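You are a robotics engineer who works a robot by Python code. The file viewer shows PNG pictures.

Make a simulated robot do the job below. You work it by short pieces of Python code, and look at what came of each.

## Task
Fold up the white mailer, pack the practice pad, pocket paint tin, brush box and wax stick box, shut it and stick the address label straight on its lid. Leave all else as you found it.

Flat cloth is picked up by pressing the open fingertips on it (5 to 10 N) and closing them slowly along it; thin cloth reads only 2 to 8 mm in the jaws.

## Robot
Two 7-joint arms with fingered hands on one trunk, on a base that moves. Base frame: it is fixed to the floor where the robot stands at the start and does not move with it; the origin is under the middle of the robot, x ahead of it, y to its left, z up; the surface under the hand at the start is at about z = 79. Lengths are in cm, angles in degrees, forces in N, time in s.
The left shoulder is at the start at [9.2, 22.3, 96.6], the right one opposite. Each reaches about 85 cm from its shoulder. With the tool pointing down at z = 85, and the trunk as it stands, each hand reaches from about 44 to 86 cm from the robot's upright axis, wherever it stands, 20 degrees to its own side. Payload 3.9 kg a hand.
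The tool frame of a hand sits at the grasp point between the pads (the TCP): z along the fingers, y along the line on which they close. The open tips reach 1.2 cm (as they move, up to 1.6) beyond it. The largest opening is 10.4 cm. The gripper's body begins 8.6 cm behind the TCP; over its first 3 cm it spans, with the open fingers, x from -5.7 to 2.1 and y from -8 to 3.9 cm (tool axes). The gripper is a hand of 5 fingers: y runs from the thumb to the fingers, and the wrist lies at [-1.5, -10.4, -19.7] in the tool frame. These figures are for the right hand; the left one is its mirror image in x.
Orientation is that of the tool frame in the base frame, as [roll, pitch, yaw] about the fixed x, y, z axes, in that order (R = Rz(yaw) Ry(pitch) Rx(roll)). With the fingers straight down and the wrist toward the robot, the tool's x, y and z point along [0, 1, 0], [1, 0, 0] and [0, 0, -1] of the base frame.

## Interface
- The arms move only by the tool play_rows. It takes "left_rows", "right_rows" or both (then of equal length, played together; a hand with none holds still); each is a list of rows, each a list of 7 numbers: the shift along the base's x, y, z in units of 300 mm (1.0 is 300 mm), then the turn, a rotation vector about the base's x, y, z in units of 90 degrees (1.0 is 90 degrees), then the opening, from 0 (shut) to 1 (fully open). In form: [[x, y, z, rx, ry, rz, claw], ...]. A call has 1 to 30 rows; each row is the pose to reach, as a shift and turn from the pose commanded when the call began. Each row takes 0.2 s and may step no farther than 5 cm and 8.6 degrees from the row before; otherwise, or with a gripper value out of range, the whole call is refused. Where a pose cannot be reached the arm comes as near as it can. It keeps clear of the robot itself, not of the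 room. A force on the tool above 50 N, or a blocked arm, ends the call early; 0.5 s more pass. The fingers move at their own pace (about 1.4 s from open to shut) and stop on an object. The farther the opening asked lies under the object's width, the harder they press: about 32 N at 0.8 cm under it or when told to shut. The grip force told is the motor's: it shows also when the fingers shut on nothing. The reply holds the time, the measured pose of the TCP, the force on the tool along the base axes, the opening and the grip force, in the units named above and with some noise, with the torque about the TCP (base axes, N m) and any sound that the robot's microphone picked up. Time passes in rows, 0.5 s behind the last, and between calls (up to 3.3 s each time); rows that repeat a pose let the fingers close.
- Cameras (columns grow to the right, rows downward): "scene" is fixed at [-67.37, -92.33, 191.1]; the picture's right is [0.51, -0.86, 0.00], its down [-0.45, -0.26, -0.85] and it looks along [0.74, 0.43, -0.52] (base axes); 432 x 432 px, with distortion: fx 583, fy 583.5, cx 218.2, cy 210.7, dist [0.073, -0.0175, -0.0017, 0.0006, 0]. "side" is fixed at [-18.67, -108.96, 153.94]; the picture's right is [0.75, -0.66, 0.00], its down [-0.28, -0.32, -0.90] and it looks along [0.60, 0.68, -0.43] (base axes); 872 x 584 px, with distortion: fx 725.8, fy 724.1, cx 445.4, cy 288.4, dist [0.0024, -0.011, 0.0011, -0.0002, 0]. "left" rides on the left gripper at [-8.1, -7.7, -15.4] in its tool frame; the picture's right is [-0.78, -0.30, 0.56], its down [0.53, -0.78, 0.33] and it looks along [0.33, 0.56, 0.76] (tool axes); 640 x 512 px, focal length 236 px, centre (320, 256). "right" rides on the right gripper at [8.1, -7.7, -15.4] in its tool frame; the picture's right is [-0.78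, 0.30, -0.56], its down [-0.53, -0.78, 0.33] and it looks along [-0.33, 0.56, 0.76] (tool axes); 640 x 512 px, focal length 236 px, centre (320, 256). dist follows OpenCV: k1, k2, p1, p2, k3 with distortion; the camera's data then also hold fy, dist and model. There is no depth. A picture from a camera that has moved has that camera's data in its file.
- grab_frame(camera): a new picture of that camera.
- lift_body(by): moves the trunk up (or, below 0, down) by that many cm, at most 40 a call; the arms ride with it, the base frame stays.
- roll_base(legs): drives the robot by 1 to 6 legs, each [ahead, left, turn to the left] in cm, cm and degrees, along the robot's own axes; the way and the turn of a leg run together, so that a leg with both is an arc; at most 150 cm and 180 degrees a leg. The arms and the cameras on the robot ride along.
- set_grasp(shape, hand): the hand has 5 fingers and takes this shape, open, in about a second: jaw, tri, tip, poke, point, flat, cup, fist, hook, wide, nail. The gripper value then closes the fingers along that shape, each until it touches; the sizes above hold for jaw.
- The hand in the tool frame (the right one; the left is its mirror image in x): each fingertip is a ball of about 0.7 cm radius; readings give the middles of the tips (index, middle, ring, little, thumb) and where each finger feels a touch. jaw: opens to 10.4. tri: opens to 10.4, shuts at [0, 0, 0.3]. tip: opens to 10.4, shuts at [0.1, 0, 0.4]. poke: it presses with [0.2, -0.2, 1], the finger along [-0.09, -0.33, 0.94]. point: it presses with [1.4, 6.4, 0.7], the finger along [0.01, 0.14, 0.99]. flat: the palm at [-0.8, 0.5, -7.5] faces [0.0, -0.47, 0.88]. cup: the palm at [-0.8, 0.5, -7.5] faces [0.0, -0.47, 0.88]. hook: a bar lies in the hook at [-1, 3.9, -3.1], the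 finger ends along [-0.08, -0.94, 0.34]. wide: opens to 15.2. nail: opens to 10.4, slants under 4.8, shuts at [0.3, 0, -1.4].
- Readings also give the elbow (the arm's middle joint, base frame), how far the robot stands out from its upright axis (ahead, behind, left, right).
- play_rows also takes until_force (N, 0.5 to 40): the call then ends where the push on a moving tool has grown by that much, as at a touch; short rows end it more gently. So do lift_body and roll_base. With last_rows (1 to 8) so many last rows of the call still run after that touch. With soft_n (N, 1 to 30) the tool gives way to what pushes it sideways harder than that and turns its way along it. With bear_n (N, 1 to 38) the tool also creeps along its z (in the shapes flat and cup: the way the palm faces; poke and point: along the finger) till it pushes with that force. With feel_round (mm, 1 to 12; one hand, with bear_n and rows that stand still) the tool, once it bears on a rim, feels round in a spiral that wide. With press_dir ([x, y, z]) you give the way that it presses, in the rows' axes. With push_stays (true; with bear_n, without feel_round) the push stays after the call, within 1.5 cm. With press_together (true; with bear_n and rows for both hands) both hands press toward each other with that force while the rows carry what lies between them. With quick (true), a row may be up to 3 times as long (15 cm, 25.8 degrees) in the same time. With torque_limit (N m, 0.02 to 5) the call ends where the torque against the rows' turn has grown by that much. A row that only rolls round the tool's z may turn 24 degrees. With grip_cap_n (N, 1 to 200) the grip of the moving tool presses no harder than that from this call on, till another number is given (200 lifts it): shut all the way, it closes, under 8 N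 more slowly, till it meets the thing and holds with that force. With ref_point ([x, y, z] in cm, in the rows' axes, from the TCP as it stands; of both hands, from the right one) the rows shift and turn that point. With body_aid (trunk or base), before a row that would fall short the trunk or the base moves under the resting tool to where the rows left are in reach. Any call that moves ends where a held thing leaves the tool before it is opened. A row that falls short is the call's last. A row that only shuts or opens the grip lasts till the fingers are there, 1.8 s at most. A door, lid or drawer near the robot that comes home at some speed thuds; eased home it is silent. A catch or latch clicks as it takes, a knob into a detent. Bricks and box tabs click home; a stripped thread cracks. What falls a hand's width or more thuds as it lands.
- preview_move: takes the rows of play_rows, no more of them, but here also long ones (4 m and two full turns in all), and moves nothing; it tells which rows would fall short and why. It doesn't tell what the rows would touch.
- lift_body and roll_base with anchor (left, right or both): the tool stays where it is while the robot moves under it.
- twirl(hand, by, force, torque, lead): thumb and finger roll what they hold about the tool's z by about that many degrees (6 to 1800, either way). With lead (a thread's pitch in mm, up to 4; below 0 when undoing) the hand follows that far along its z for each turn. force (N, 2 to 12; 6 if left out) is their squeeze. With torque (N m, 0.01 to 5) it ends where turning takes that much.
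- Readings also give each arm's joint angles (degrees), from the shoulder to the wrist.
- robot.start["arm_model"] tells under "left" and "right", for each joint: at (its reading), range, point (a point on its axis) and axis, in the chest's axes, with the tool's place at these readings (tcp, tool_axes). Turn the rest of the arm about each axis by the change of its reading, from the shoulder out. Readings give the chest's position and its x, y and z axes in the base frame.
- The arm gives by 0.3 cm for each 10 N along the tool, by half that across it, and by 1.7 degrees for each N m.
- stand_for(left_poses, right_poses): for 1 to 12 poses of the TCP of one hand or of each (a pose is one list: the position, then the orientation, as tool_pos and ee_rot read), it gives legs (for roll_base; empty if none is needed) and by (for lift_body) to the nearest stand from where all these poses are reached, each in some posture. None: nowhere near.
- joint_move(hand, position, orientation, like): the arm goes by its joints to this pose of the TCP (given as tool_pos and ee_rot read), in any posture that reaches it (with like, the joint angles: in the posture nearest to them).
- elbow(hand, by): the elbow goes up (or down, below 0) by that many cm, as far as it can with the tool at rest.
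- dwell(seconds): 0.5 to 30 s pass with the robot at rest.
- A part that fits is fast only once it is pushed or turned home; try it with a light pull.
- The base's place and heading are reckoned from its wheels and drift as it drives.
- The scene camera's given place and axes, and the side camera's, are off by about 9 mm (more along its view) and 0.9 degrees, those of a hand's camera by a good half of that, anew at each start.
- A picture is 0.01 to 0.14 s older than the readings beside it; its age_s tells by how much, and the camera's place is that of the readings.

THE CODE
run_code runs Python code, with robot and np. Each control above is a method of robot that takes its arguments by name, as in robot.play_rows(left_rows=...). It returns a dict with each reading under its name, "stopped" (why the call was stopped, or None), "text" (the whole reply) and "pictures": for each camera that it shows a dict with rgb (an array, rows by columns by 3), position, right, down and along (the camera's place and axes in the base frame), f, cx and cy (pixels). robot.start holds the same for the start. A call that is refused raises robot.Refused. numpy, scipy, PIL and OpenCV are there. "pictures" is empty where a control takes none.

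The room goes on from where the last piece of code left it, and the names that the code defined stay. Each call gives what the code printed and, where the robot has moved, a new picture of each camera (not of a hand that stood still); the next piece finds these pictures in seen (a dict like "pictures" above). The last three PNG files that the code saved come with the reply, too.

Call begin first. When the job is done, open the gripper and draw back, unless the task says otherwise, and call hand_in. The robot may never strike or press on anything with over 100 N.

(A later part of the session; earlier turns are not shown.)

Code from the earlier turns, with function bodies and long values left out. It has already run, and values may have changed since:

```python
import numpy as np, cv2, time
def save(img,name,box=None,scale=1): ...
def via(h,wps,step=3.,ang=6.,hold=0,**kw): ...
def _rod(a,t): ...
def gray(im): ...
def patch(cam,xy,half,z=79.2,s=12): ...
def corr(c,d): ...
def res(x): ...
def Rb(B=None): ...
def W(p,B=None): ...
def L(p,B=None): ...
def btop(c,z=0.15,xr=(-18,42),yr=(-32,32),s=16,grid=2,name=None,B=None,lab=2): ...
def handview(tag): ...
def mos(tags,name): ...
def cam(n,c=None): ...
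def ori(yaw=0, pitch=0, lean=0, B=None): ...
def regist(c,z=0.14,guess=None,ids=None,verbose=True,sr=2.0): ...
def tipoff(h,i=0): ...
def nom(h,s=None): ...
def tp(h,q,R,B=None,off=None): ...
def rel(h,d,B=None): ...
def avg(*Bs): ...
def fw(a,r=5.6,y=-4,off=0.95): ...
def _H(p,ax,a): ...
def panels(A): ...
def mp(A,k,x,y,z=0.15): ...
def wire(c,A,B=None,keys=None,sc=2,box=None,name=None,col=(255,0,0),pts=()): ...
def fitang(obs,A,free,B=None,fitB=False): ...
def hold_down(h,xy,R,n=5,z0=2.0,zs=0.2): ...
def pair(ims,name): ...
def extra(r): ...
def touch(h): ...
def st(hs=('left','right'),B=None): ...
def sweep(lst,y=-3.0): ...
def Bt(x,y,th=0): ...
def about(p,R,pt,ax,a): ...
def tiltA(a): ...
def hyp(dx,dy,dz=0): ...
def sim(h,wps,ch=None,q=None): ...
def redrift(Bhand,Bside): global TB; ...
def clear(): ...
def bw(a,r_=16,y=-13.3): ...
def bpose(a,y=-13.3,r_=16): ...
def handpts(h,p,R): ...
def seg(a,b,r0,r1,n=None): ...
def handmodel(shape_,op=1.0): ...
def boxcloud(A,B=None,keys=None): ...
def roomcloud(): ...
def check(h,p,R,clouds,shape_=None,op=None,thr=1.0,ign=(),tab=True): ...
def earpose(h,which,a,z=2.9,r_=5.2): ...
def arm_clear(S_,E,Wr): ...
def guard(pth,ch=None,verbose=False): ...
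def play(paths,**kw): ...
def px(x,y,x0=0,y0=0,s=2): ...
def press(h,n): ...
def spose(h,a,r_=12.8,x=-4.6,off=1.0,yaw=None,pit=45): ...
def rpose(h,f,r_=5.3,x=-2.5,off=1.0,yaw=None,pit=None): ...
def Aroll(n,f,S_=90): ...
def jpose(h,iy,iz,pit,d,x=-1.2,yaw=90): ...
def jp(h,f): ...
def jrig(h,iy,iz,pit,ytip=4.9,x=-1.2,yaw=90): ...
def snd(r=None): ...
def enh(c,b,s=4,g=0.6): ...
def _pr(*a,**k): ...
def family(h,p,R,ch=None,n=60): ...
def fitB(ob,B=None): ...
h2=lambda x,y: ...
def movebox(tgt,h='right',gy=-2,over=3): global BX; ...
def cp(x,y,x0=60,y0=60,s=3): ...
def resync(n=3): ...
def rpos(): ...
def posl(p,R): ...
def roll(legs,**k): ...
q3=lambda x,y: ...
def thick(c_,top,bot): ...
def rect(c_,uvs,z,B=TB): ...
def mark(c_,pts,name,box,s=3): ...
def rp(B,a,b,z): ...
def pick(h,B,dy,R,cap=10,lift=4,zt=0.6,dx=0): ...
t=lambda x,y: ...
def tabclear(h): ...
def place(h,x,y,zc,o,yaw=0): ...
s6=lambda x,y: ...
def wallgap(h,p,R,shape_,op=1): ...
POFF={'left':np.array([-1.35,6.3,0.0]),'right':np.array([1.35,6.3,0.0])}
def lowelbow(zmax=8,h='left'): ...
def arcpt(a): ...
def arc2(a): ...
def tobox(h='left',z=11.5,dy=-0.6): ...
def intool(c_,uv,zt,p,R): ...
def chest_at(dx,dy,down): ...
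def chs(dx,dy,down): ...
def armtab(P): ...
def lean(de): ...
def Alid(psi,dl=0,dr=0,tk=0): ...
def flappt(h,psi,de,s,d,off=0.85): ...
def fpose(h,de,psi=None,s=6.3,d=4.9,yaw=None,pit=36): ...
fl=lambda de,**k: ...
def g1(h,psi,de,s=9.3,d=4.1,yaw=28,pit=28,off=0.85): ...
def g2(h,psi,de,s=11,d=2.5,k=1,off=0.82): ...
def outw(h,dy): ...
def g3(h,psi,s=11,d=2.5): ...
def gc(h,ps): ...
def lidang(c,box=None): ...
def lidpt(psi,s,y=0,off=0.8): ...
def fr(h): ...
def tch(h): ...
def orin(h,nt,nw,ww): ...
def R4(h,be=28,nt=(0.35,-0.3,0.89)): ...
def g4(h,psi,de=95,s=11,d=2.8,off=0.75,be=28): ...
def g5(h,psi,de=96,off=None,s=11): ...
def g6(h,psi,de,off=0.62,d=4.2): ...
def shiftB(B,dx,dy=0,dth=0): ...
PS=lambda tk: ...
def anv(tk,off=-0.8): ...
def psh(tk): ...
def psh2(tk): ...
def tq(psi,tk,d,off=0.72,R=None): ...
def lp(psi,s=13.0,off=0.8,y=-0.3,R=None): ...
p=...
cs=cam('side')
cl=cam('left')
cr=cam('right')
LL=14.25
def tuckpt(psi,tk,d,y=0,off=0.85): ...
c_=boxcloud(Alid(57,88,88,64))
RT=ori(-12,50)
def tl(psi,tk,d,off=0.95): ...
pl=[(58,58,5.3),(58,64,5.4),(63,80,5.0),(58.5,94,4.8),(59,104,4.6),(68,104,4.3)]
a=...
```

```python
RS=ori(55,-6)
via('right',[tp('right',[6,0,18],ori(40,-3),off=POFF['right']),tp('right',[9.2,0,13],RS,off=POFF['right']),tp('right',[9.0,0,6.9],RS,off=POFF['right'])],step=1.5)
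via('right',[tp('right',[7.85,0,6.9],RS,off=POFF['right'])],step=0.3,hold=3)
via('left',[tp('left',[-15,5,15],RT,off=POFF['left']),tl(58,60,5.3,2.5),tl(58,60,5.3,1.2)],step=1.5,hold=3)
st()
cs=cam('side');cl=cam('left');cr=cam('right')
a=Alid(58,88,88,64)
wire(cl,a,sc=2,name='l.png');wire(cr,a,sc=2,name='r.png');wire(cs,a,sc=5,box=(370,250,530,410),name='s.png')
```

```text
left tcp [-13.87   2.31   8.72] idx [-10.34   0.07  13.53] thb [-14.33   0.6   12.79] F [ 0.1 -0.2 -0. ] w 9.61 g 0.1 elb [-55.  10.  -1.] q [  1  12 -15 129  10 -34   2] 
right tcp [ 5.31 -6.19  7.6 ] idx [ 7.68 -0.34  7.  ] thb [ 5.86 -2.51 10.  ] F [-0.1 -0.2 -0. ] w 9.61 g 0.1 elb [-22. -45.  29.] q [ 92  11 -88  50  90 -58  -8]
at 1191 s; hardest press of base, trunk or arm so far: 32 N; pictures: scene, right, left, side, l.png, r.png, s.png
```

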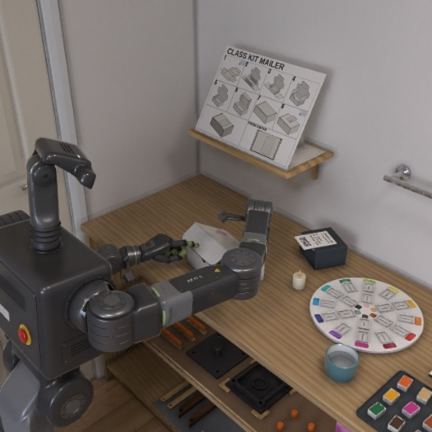

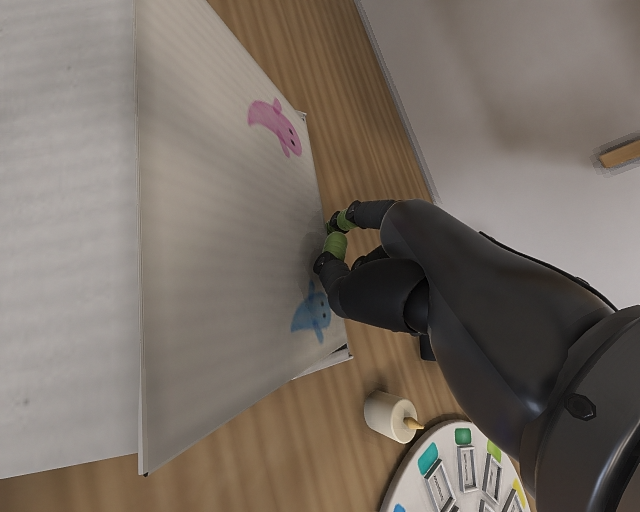

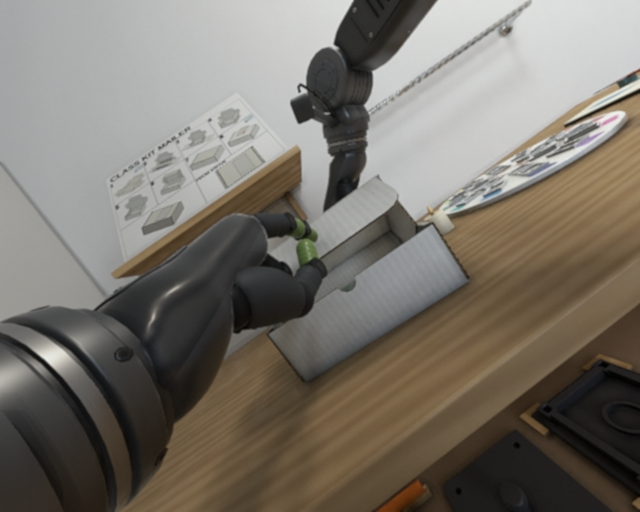

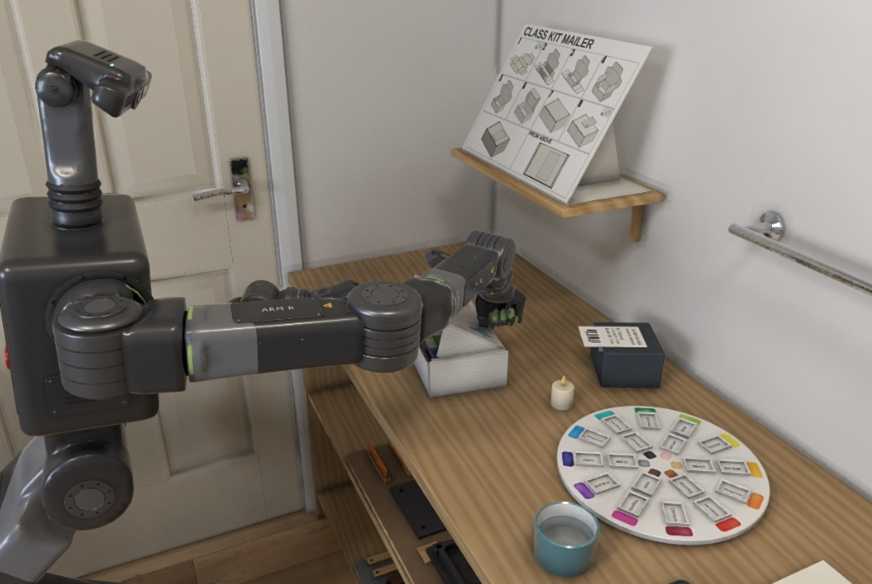

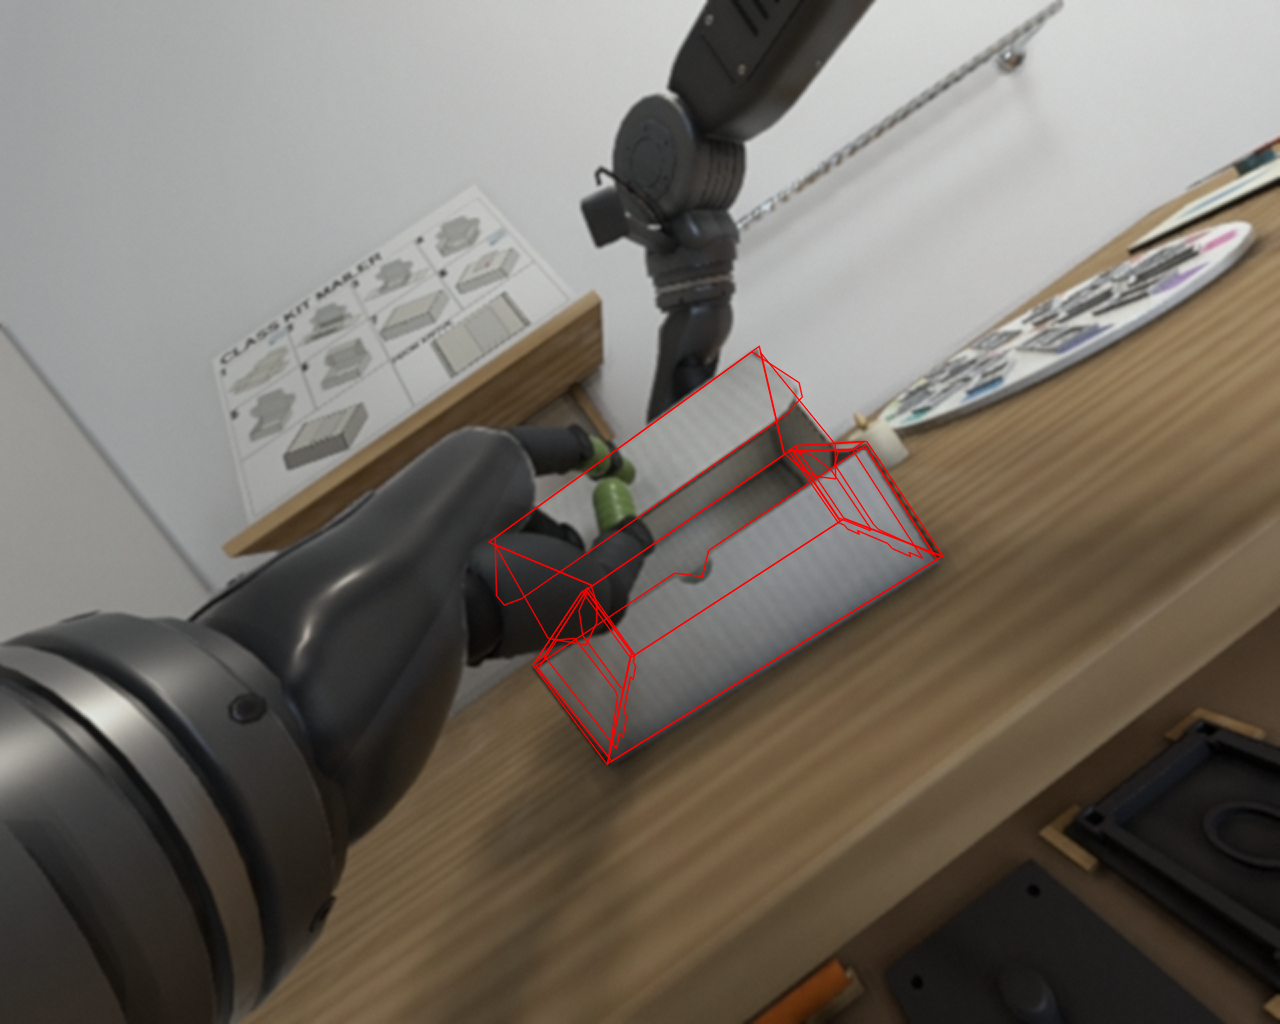

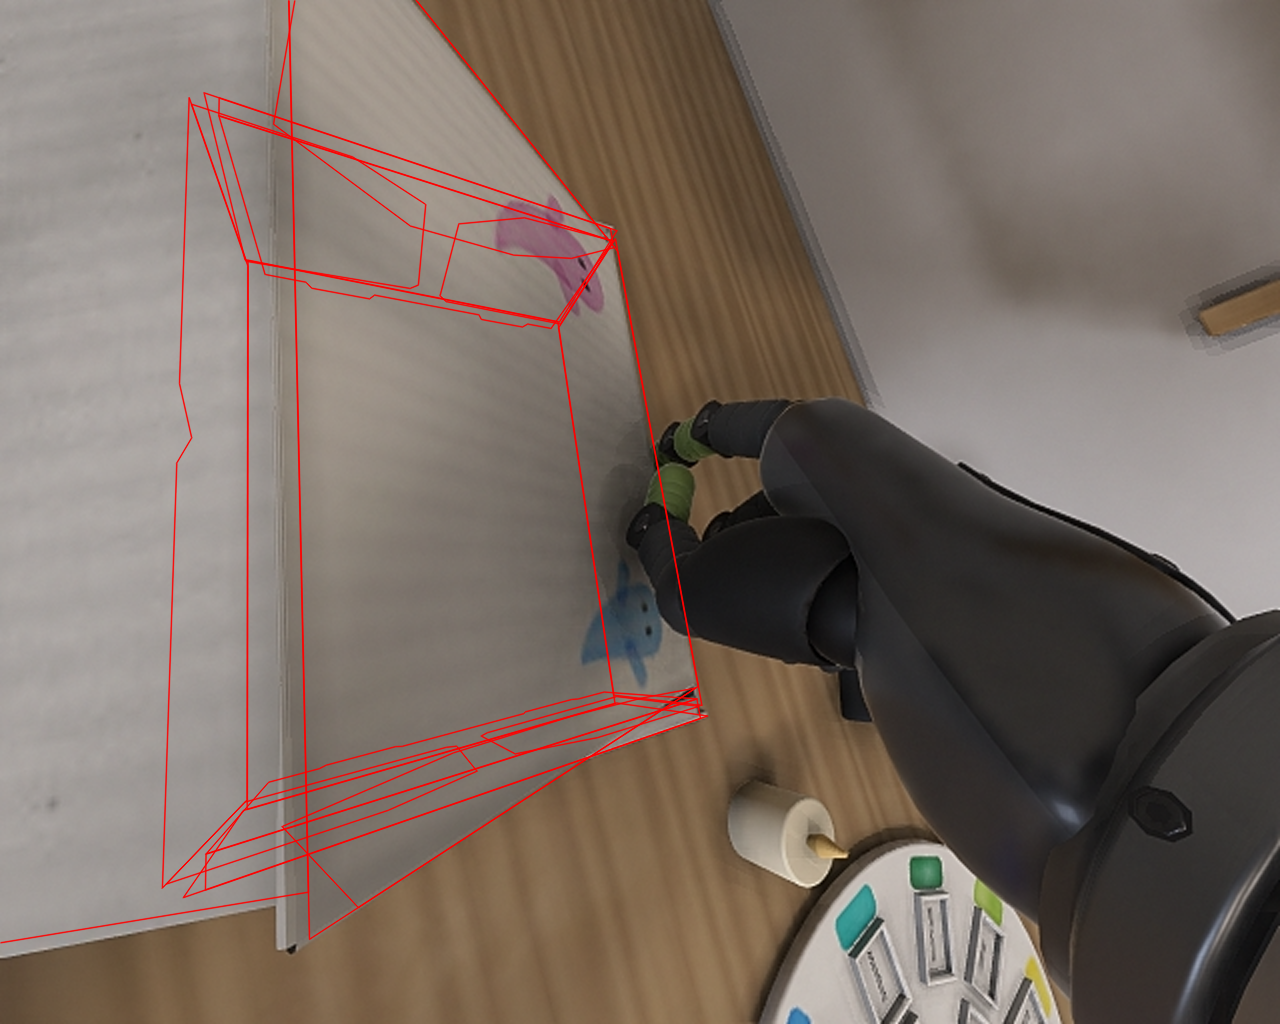

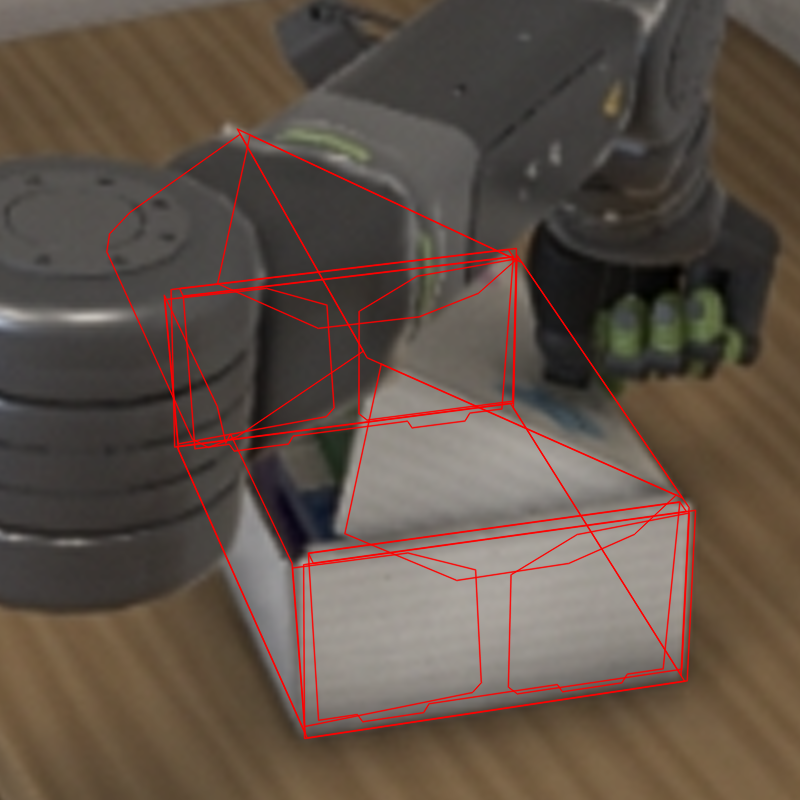

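```python
for a in [(58,64,5.4),(60.5,72,5.2),(62,80,5.0),(60.5,87,4.9),(58.5,94,4.8)]:
    via('left',[tl(*a)],step=0.4,hold=2 if a[1] in(80,94) else 0)
    print(a,fr('left'),fr('right'),tch('left'),tch('right'))
cs=cam('side');cl=cam('left');cr=cam('right')
a=Alid(60,88,88,92)
wire(cl,a,sc=5,box=(260,160,480,340),name='l.png');wire(cr,a,sc=2,name='r.png');wire(cs,a,sc=7,box=(400,300,520,400),name='s.png')
```

```text
(58, 64, 5.4) [0.04 0.58 0.  ] [ 0.36 -0.49 -0.1 ] None None
(60.5, 72, 5.2) [-1.34 -0.01 -0.6 ] [ 0.49  0.36 -0.4 ] [[-1.26, 6.19, 0.66], None, None, None, None] None
(62, 80, 5.0) [-1.3  -0.58  0.47] [-0.   -0.21 -0.12] [[-1.3, 6.24, 0.7], None, None, None, None] None
(60.5, 87, 4.9) [-1.93  0.71 -0.4 ] [ 0.05 -0.31  0.1 ] [[-1.28, 6.34, 0.67], None, None, None, None] [[1.84, 5.89, -0.15], None, None, None, None]
(58.5, 94, 4.8) [-2.32  0.13  0.6 ] [ 1.2  -0.16  0.36] [[-1.09, 6.59, 0.55], None, None, None, None] [[1.79, 5.9, -0.21], None, None, None, None]
at 1196 s; hardest press of base, trunk or arm so far: 32 N; pictures: scene, right, left, side, l.png, r.png, s.png
```

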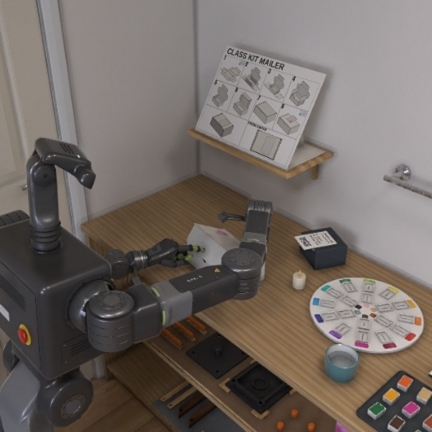

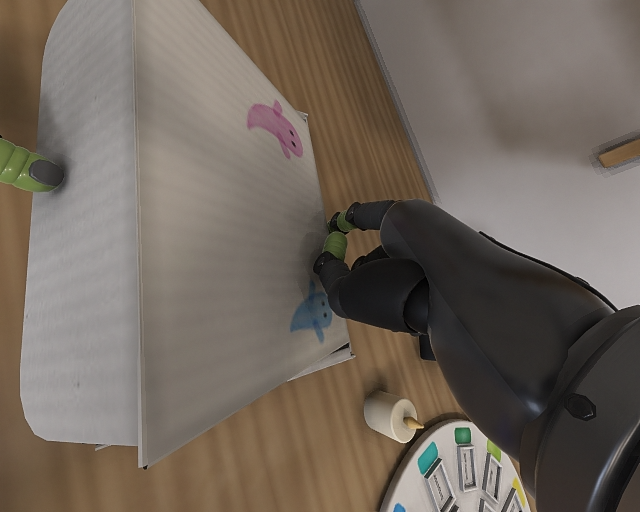

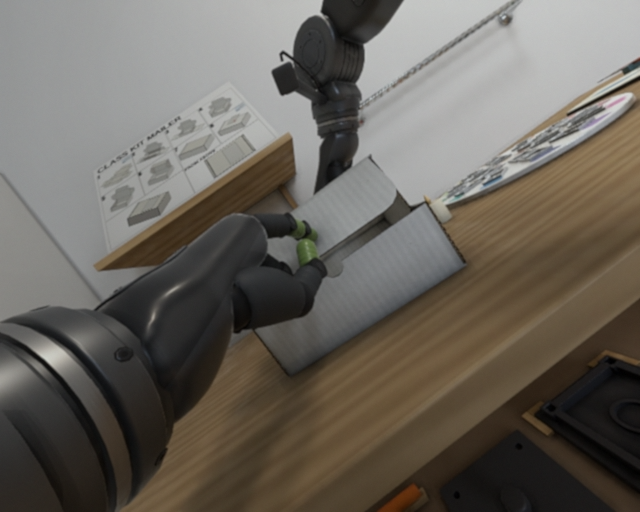

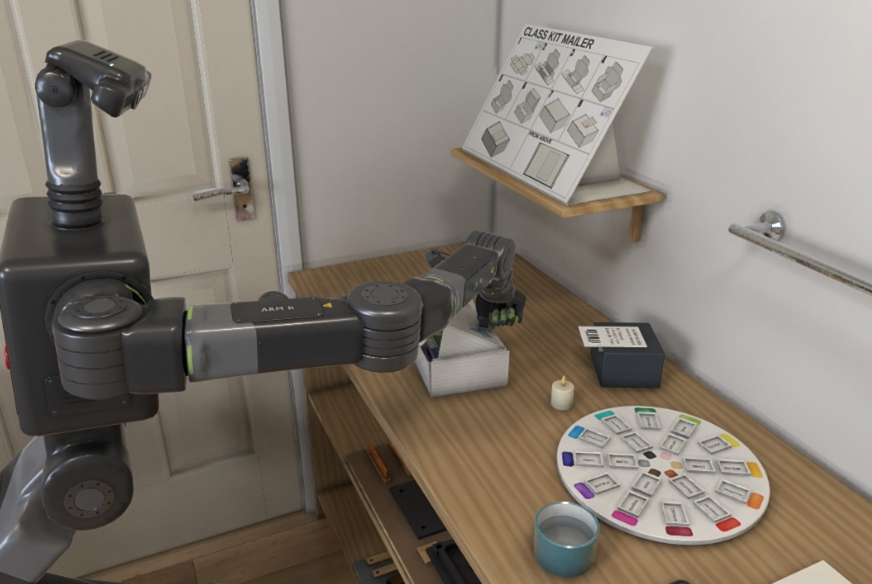

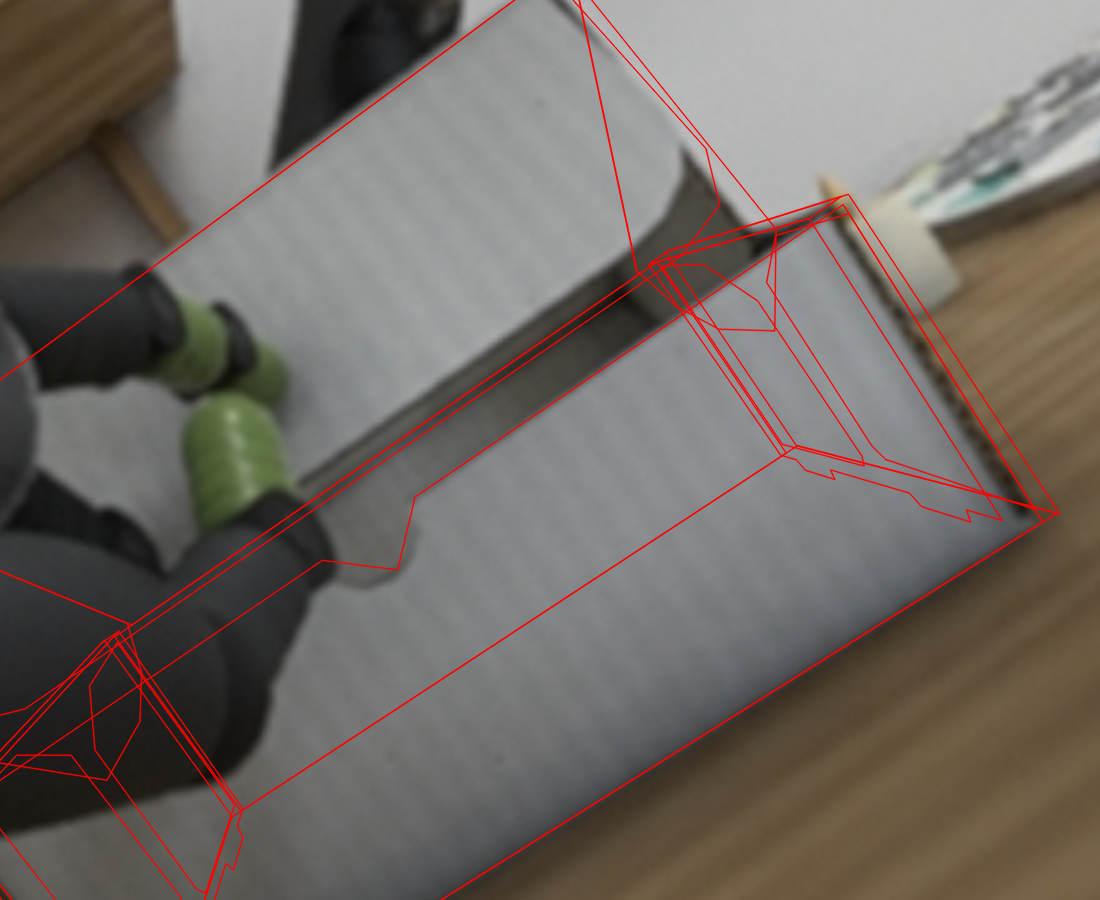

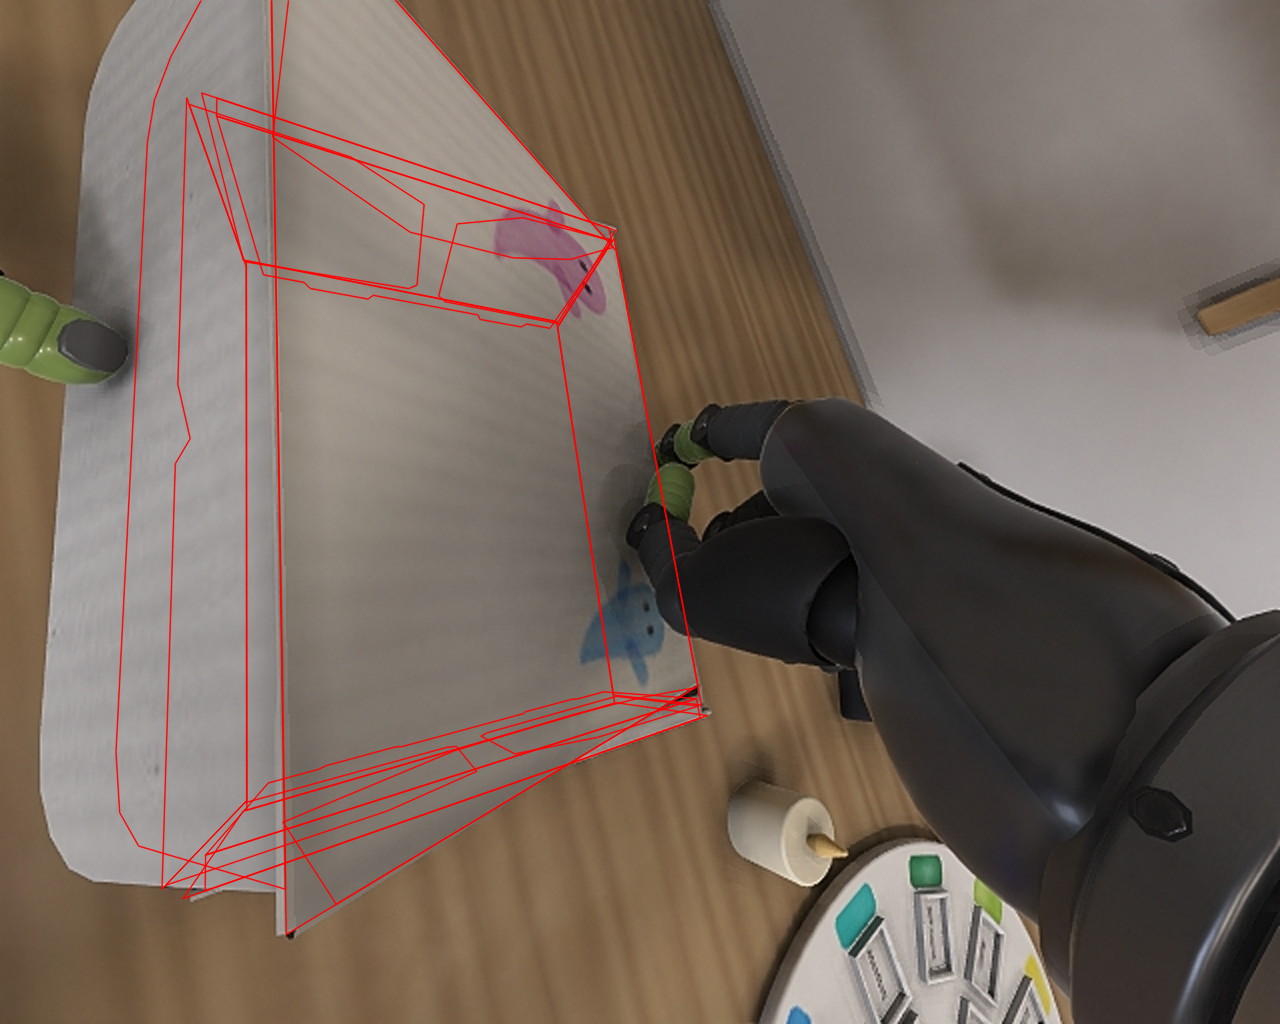

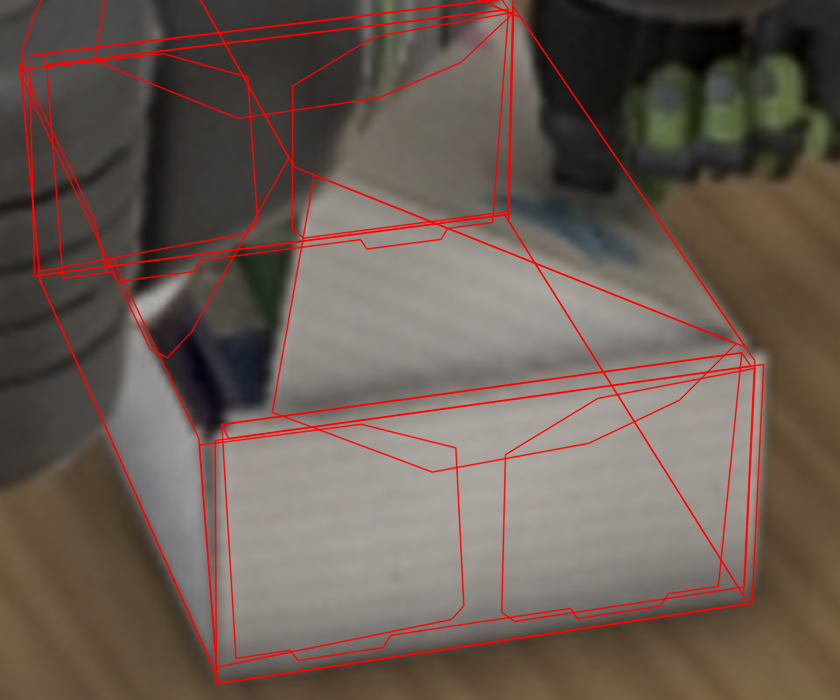

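```python
for a in [(59,102,4.7),(59.5,112,4.6)]:
    via('left',[tl(*a)],step=0.35,hold=1)
    print(a,fr('left'),fr('right'),tch('left'))
cs=cam('side');cl=cam('left');cr=cam('right')
a=Alid(60.5,88,88,102)
save(cl['rgb'],'l.png',(260,160,480,340),5);save(cr['rgb'],'r.png',(0,0,240,512),2.5);wire(cr,a,sc=2,name='r2.png')
```

```text
(59, 102, 4.7) [-2.99 -1.4   0.6 ] [ 1.34  0.45 -0.8 ] [[-1.03, 7.0, 0.47], None, None, None, None]
(59.5, 112, 4.6) [-4.06 -1.27  1.2 ] [ 3.4 -0.3 -0.2] [[-1.07, 6.81, 0.6], None, None, None, None]
at 1199 s; hardest press of base, trunk or arm so far: 32 N; pictures: scene, left, side, l.png, r.png, r2.png
```

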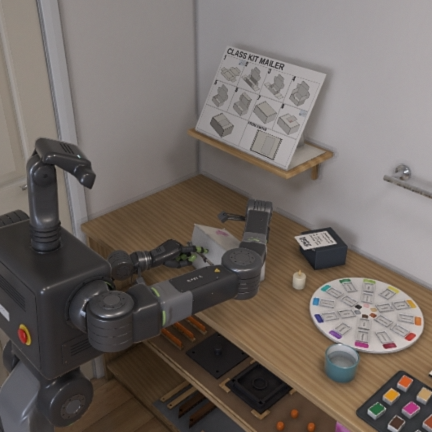

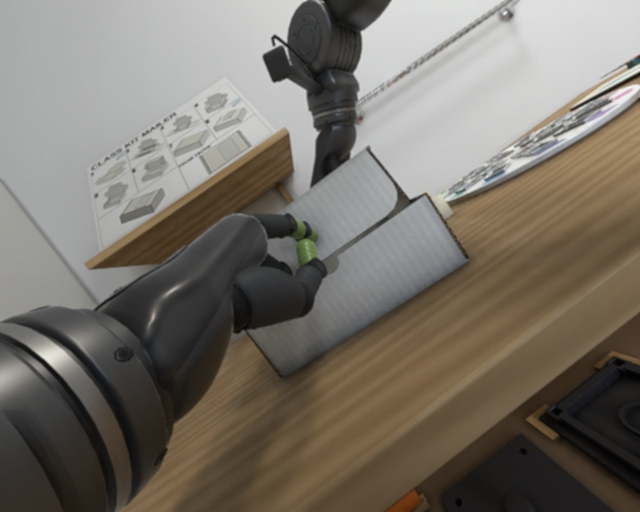

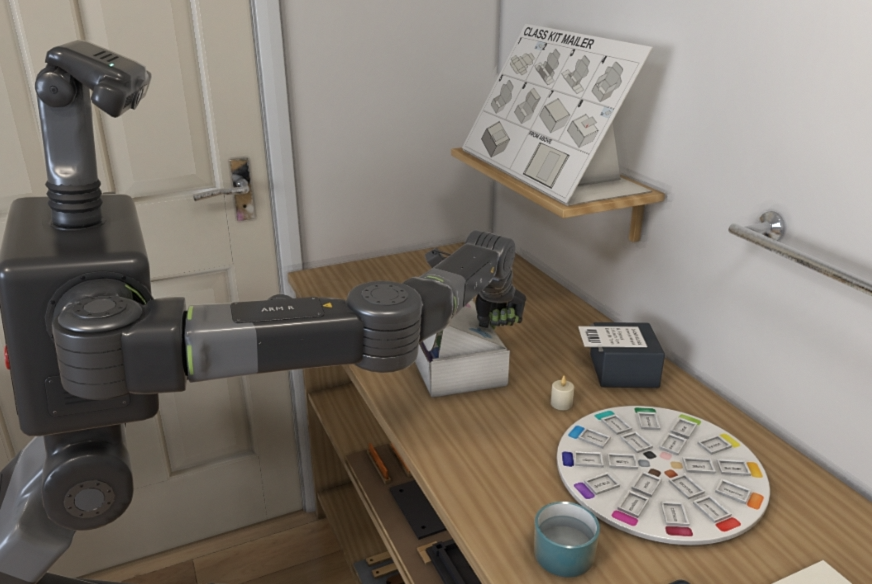

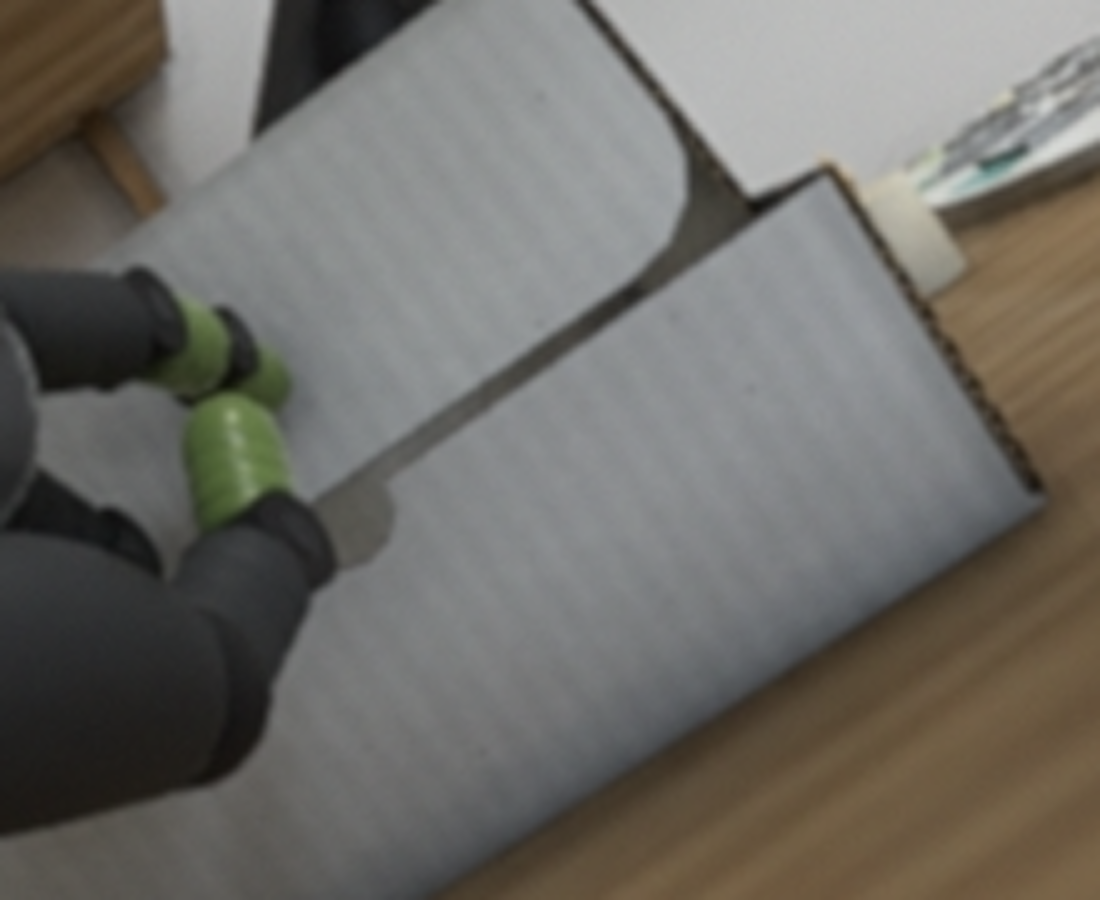

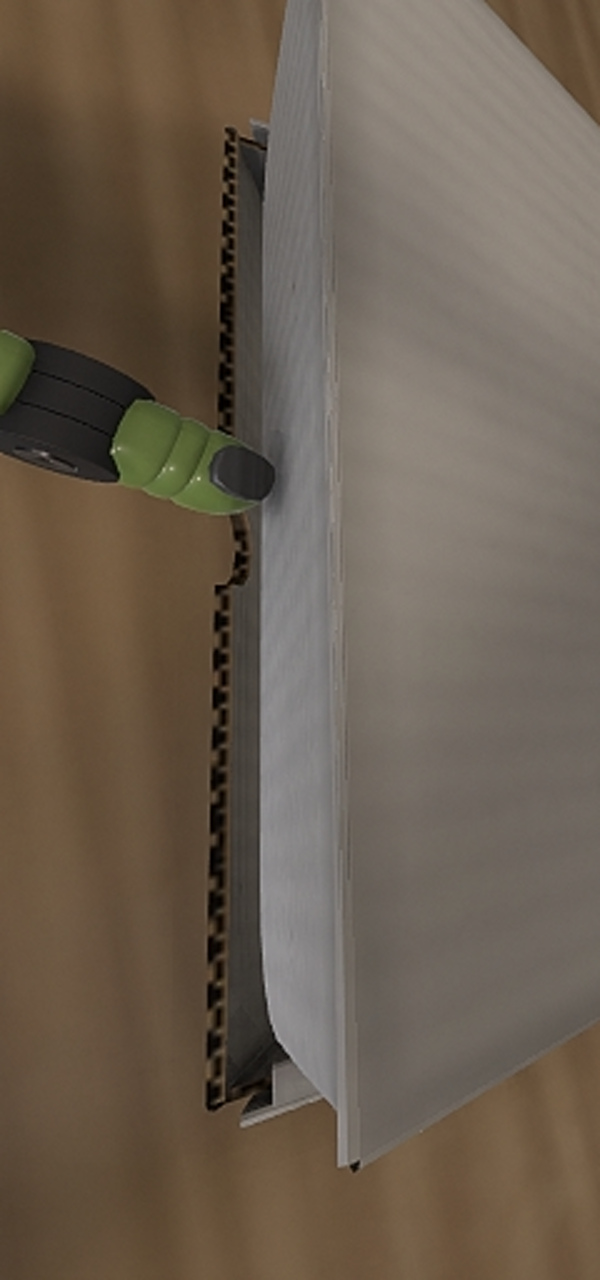

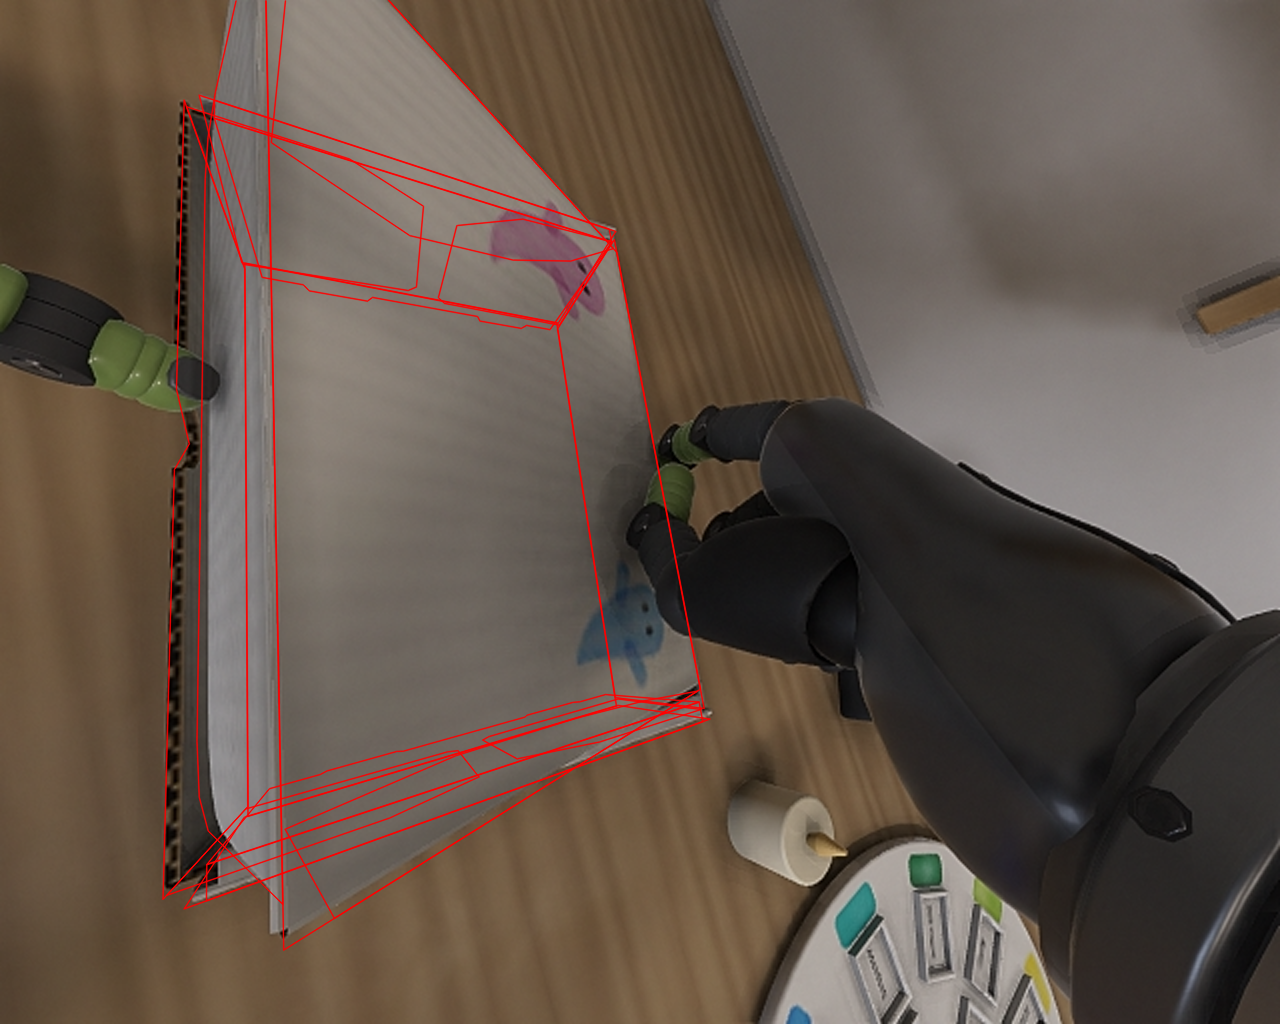

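```python
for a in [(63,111,4.6),(66,110,4.6),(69.5,108,4.5)]:
    via('left',[tl(*a)],step=0.35,hold=1)
    print(a,tuckpt(*a),fr('left'),fr('right'),tch('left'))
cs=cam('side');cl=cam('left');cr=cam('right')
a=Alid(70,88,88,100)
save(cl['rgb'],'l.png',(260,160,480,340),5);wire(cr,a,sc=2,name='r2.png')
```

```text
(63, 111, 4.6) [-6.87  0.    9.28] [-3.36  0.21  1.8 ] [ 2.51 -0.53  0.  ] [[-1.0, 6.97, 0.49], None, None, None, None]
(66, 110, 4.6) [-7.04  0.    8.57] [-3.27  0.7   0.9 ] [2.46 0.23 1.  ] [[-1.1, 6.83, 0.56], None, None, None, None]
(69.5, 108, 4.5) [-7.24  0.    7.83] [-2.24 -0.01  1.1 ] [ 2.68  0.24 -1.  ] [[-1.02, 6.95, 0.5], None, None, None, None]
at 1203 s; hardest press of base, trunk or arm so far: 32 N; pictures: scene, right, left, side, l.png, r2.png
```

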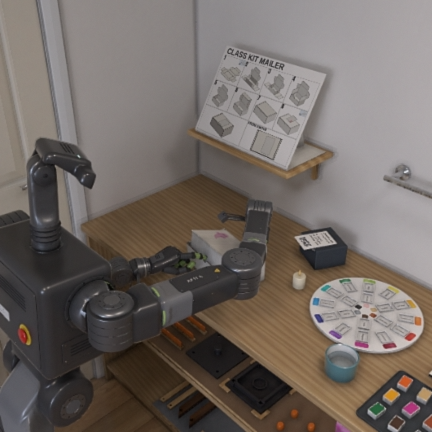

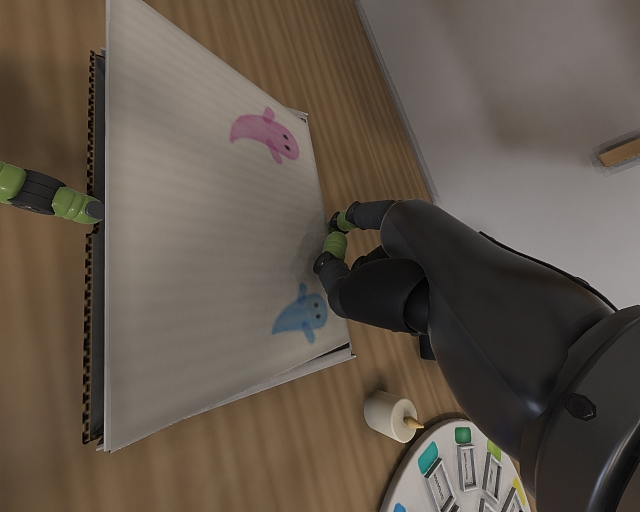

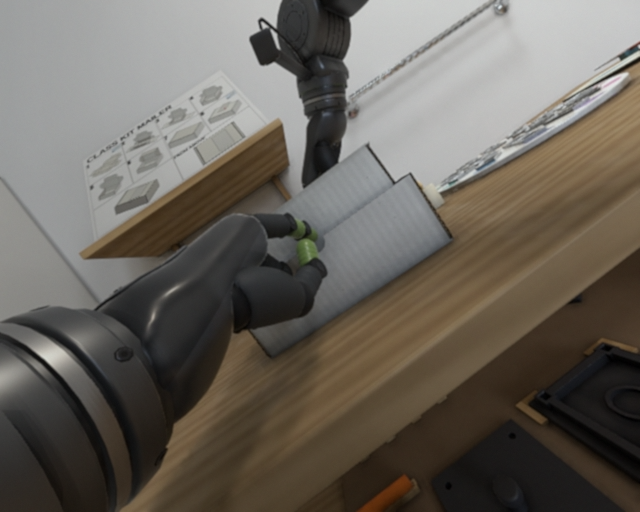

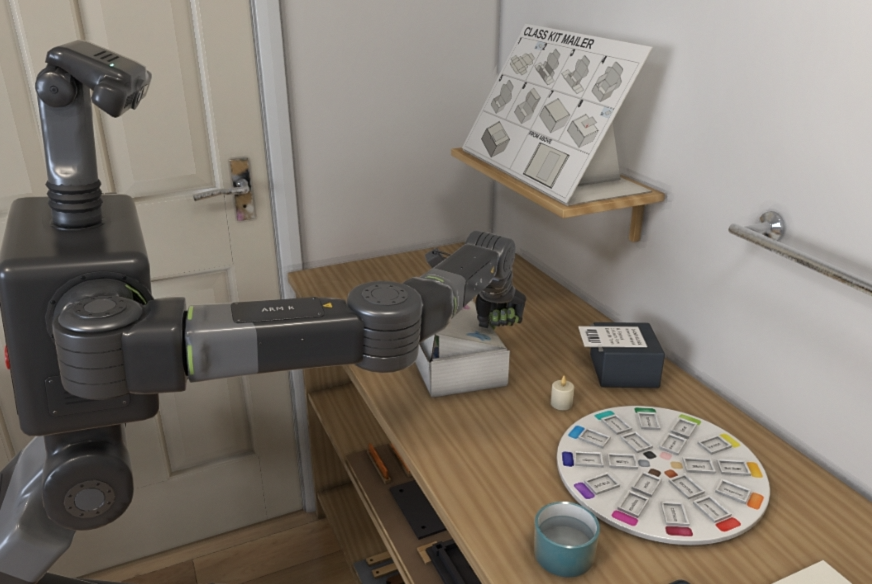

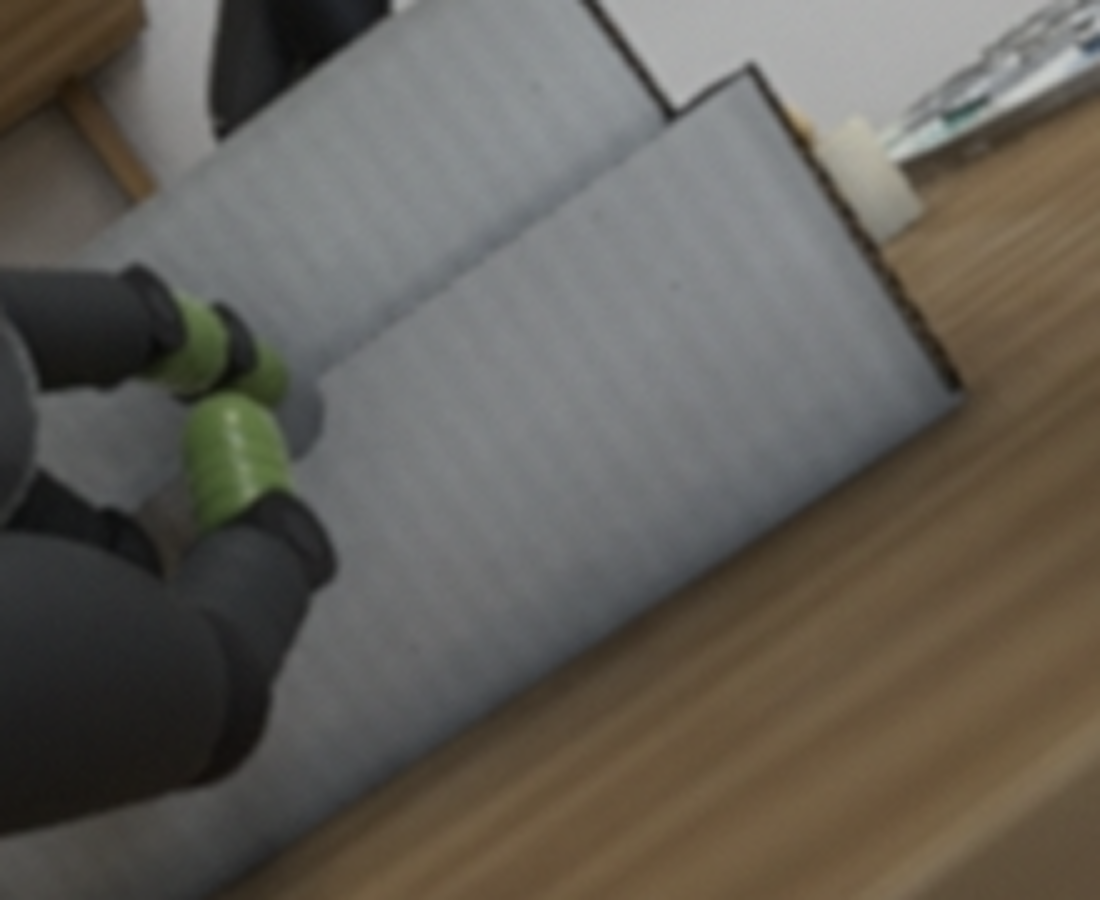

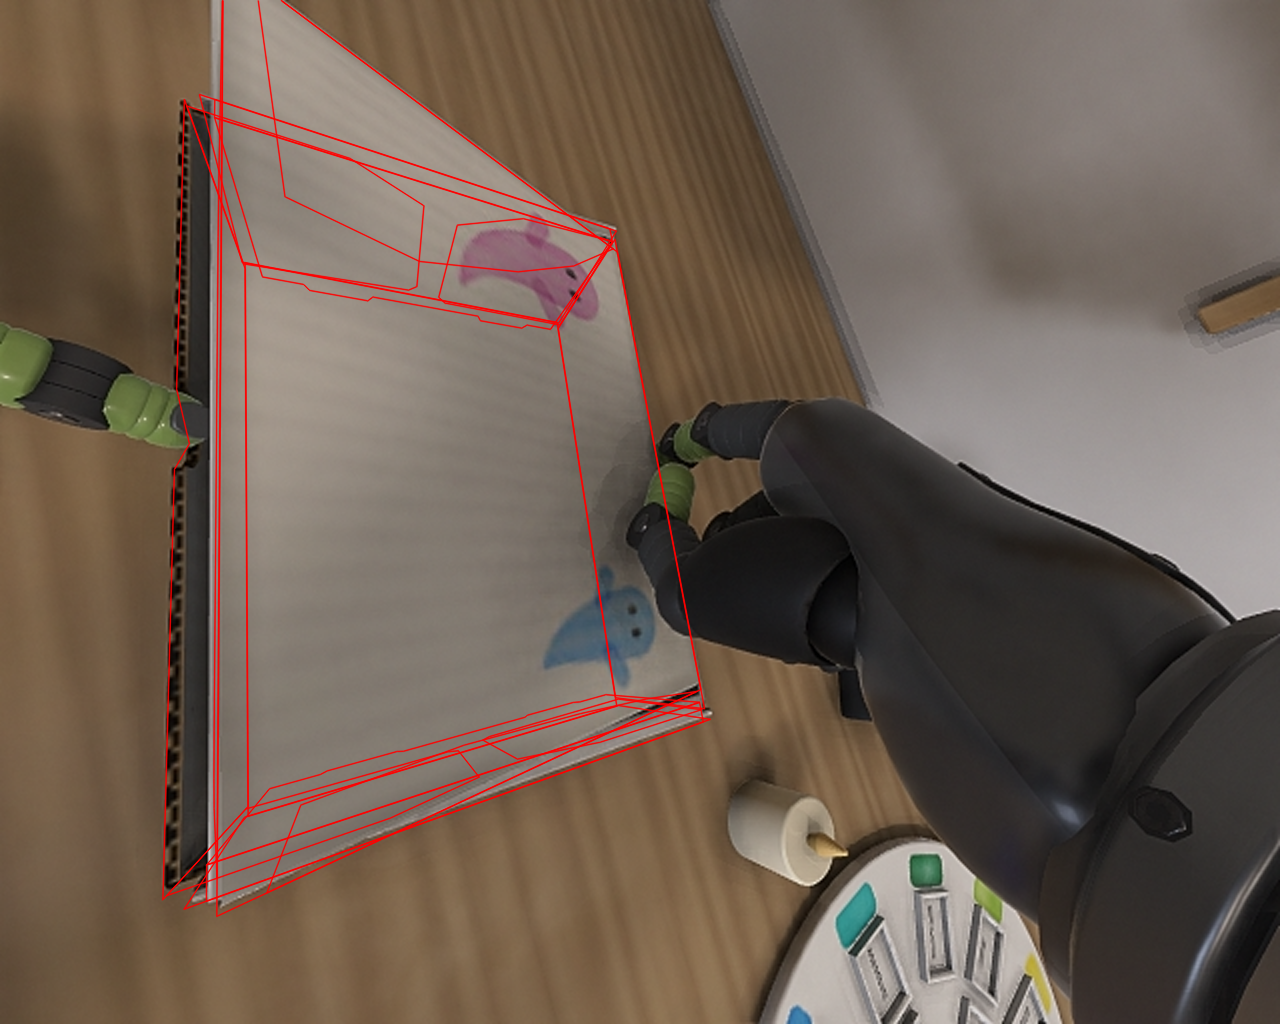

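```python
via('left',[tp('left',[-8.1,0,8.0],RT,off=POFF['left']),tp('left',[-9.5,0,8.8],RT,off=POFF['left'])],step=0.3,hold=3)
print(fr('left'),fr('right'),tch('left'))
cs=cam('side');cl=cam('left');cr=cam('right')
a=Alid(70,88,88,98)
wire(cl,a,sc=5,box=(260,130,480,340),name='l.png');wire(cr,a,sc=2,name='r2.png')
```

```text
[-0.13  0.01  0.03] [ 0.58  0.32 -0.16] None
at 1205 s; hardest press of base, trunk or arm so far: 32 N; pictures: scene, left, side, l.png, r2.png
```

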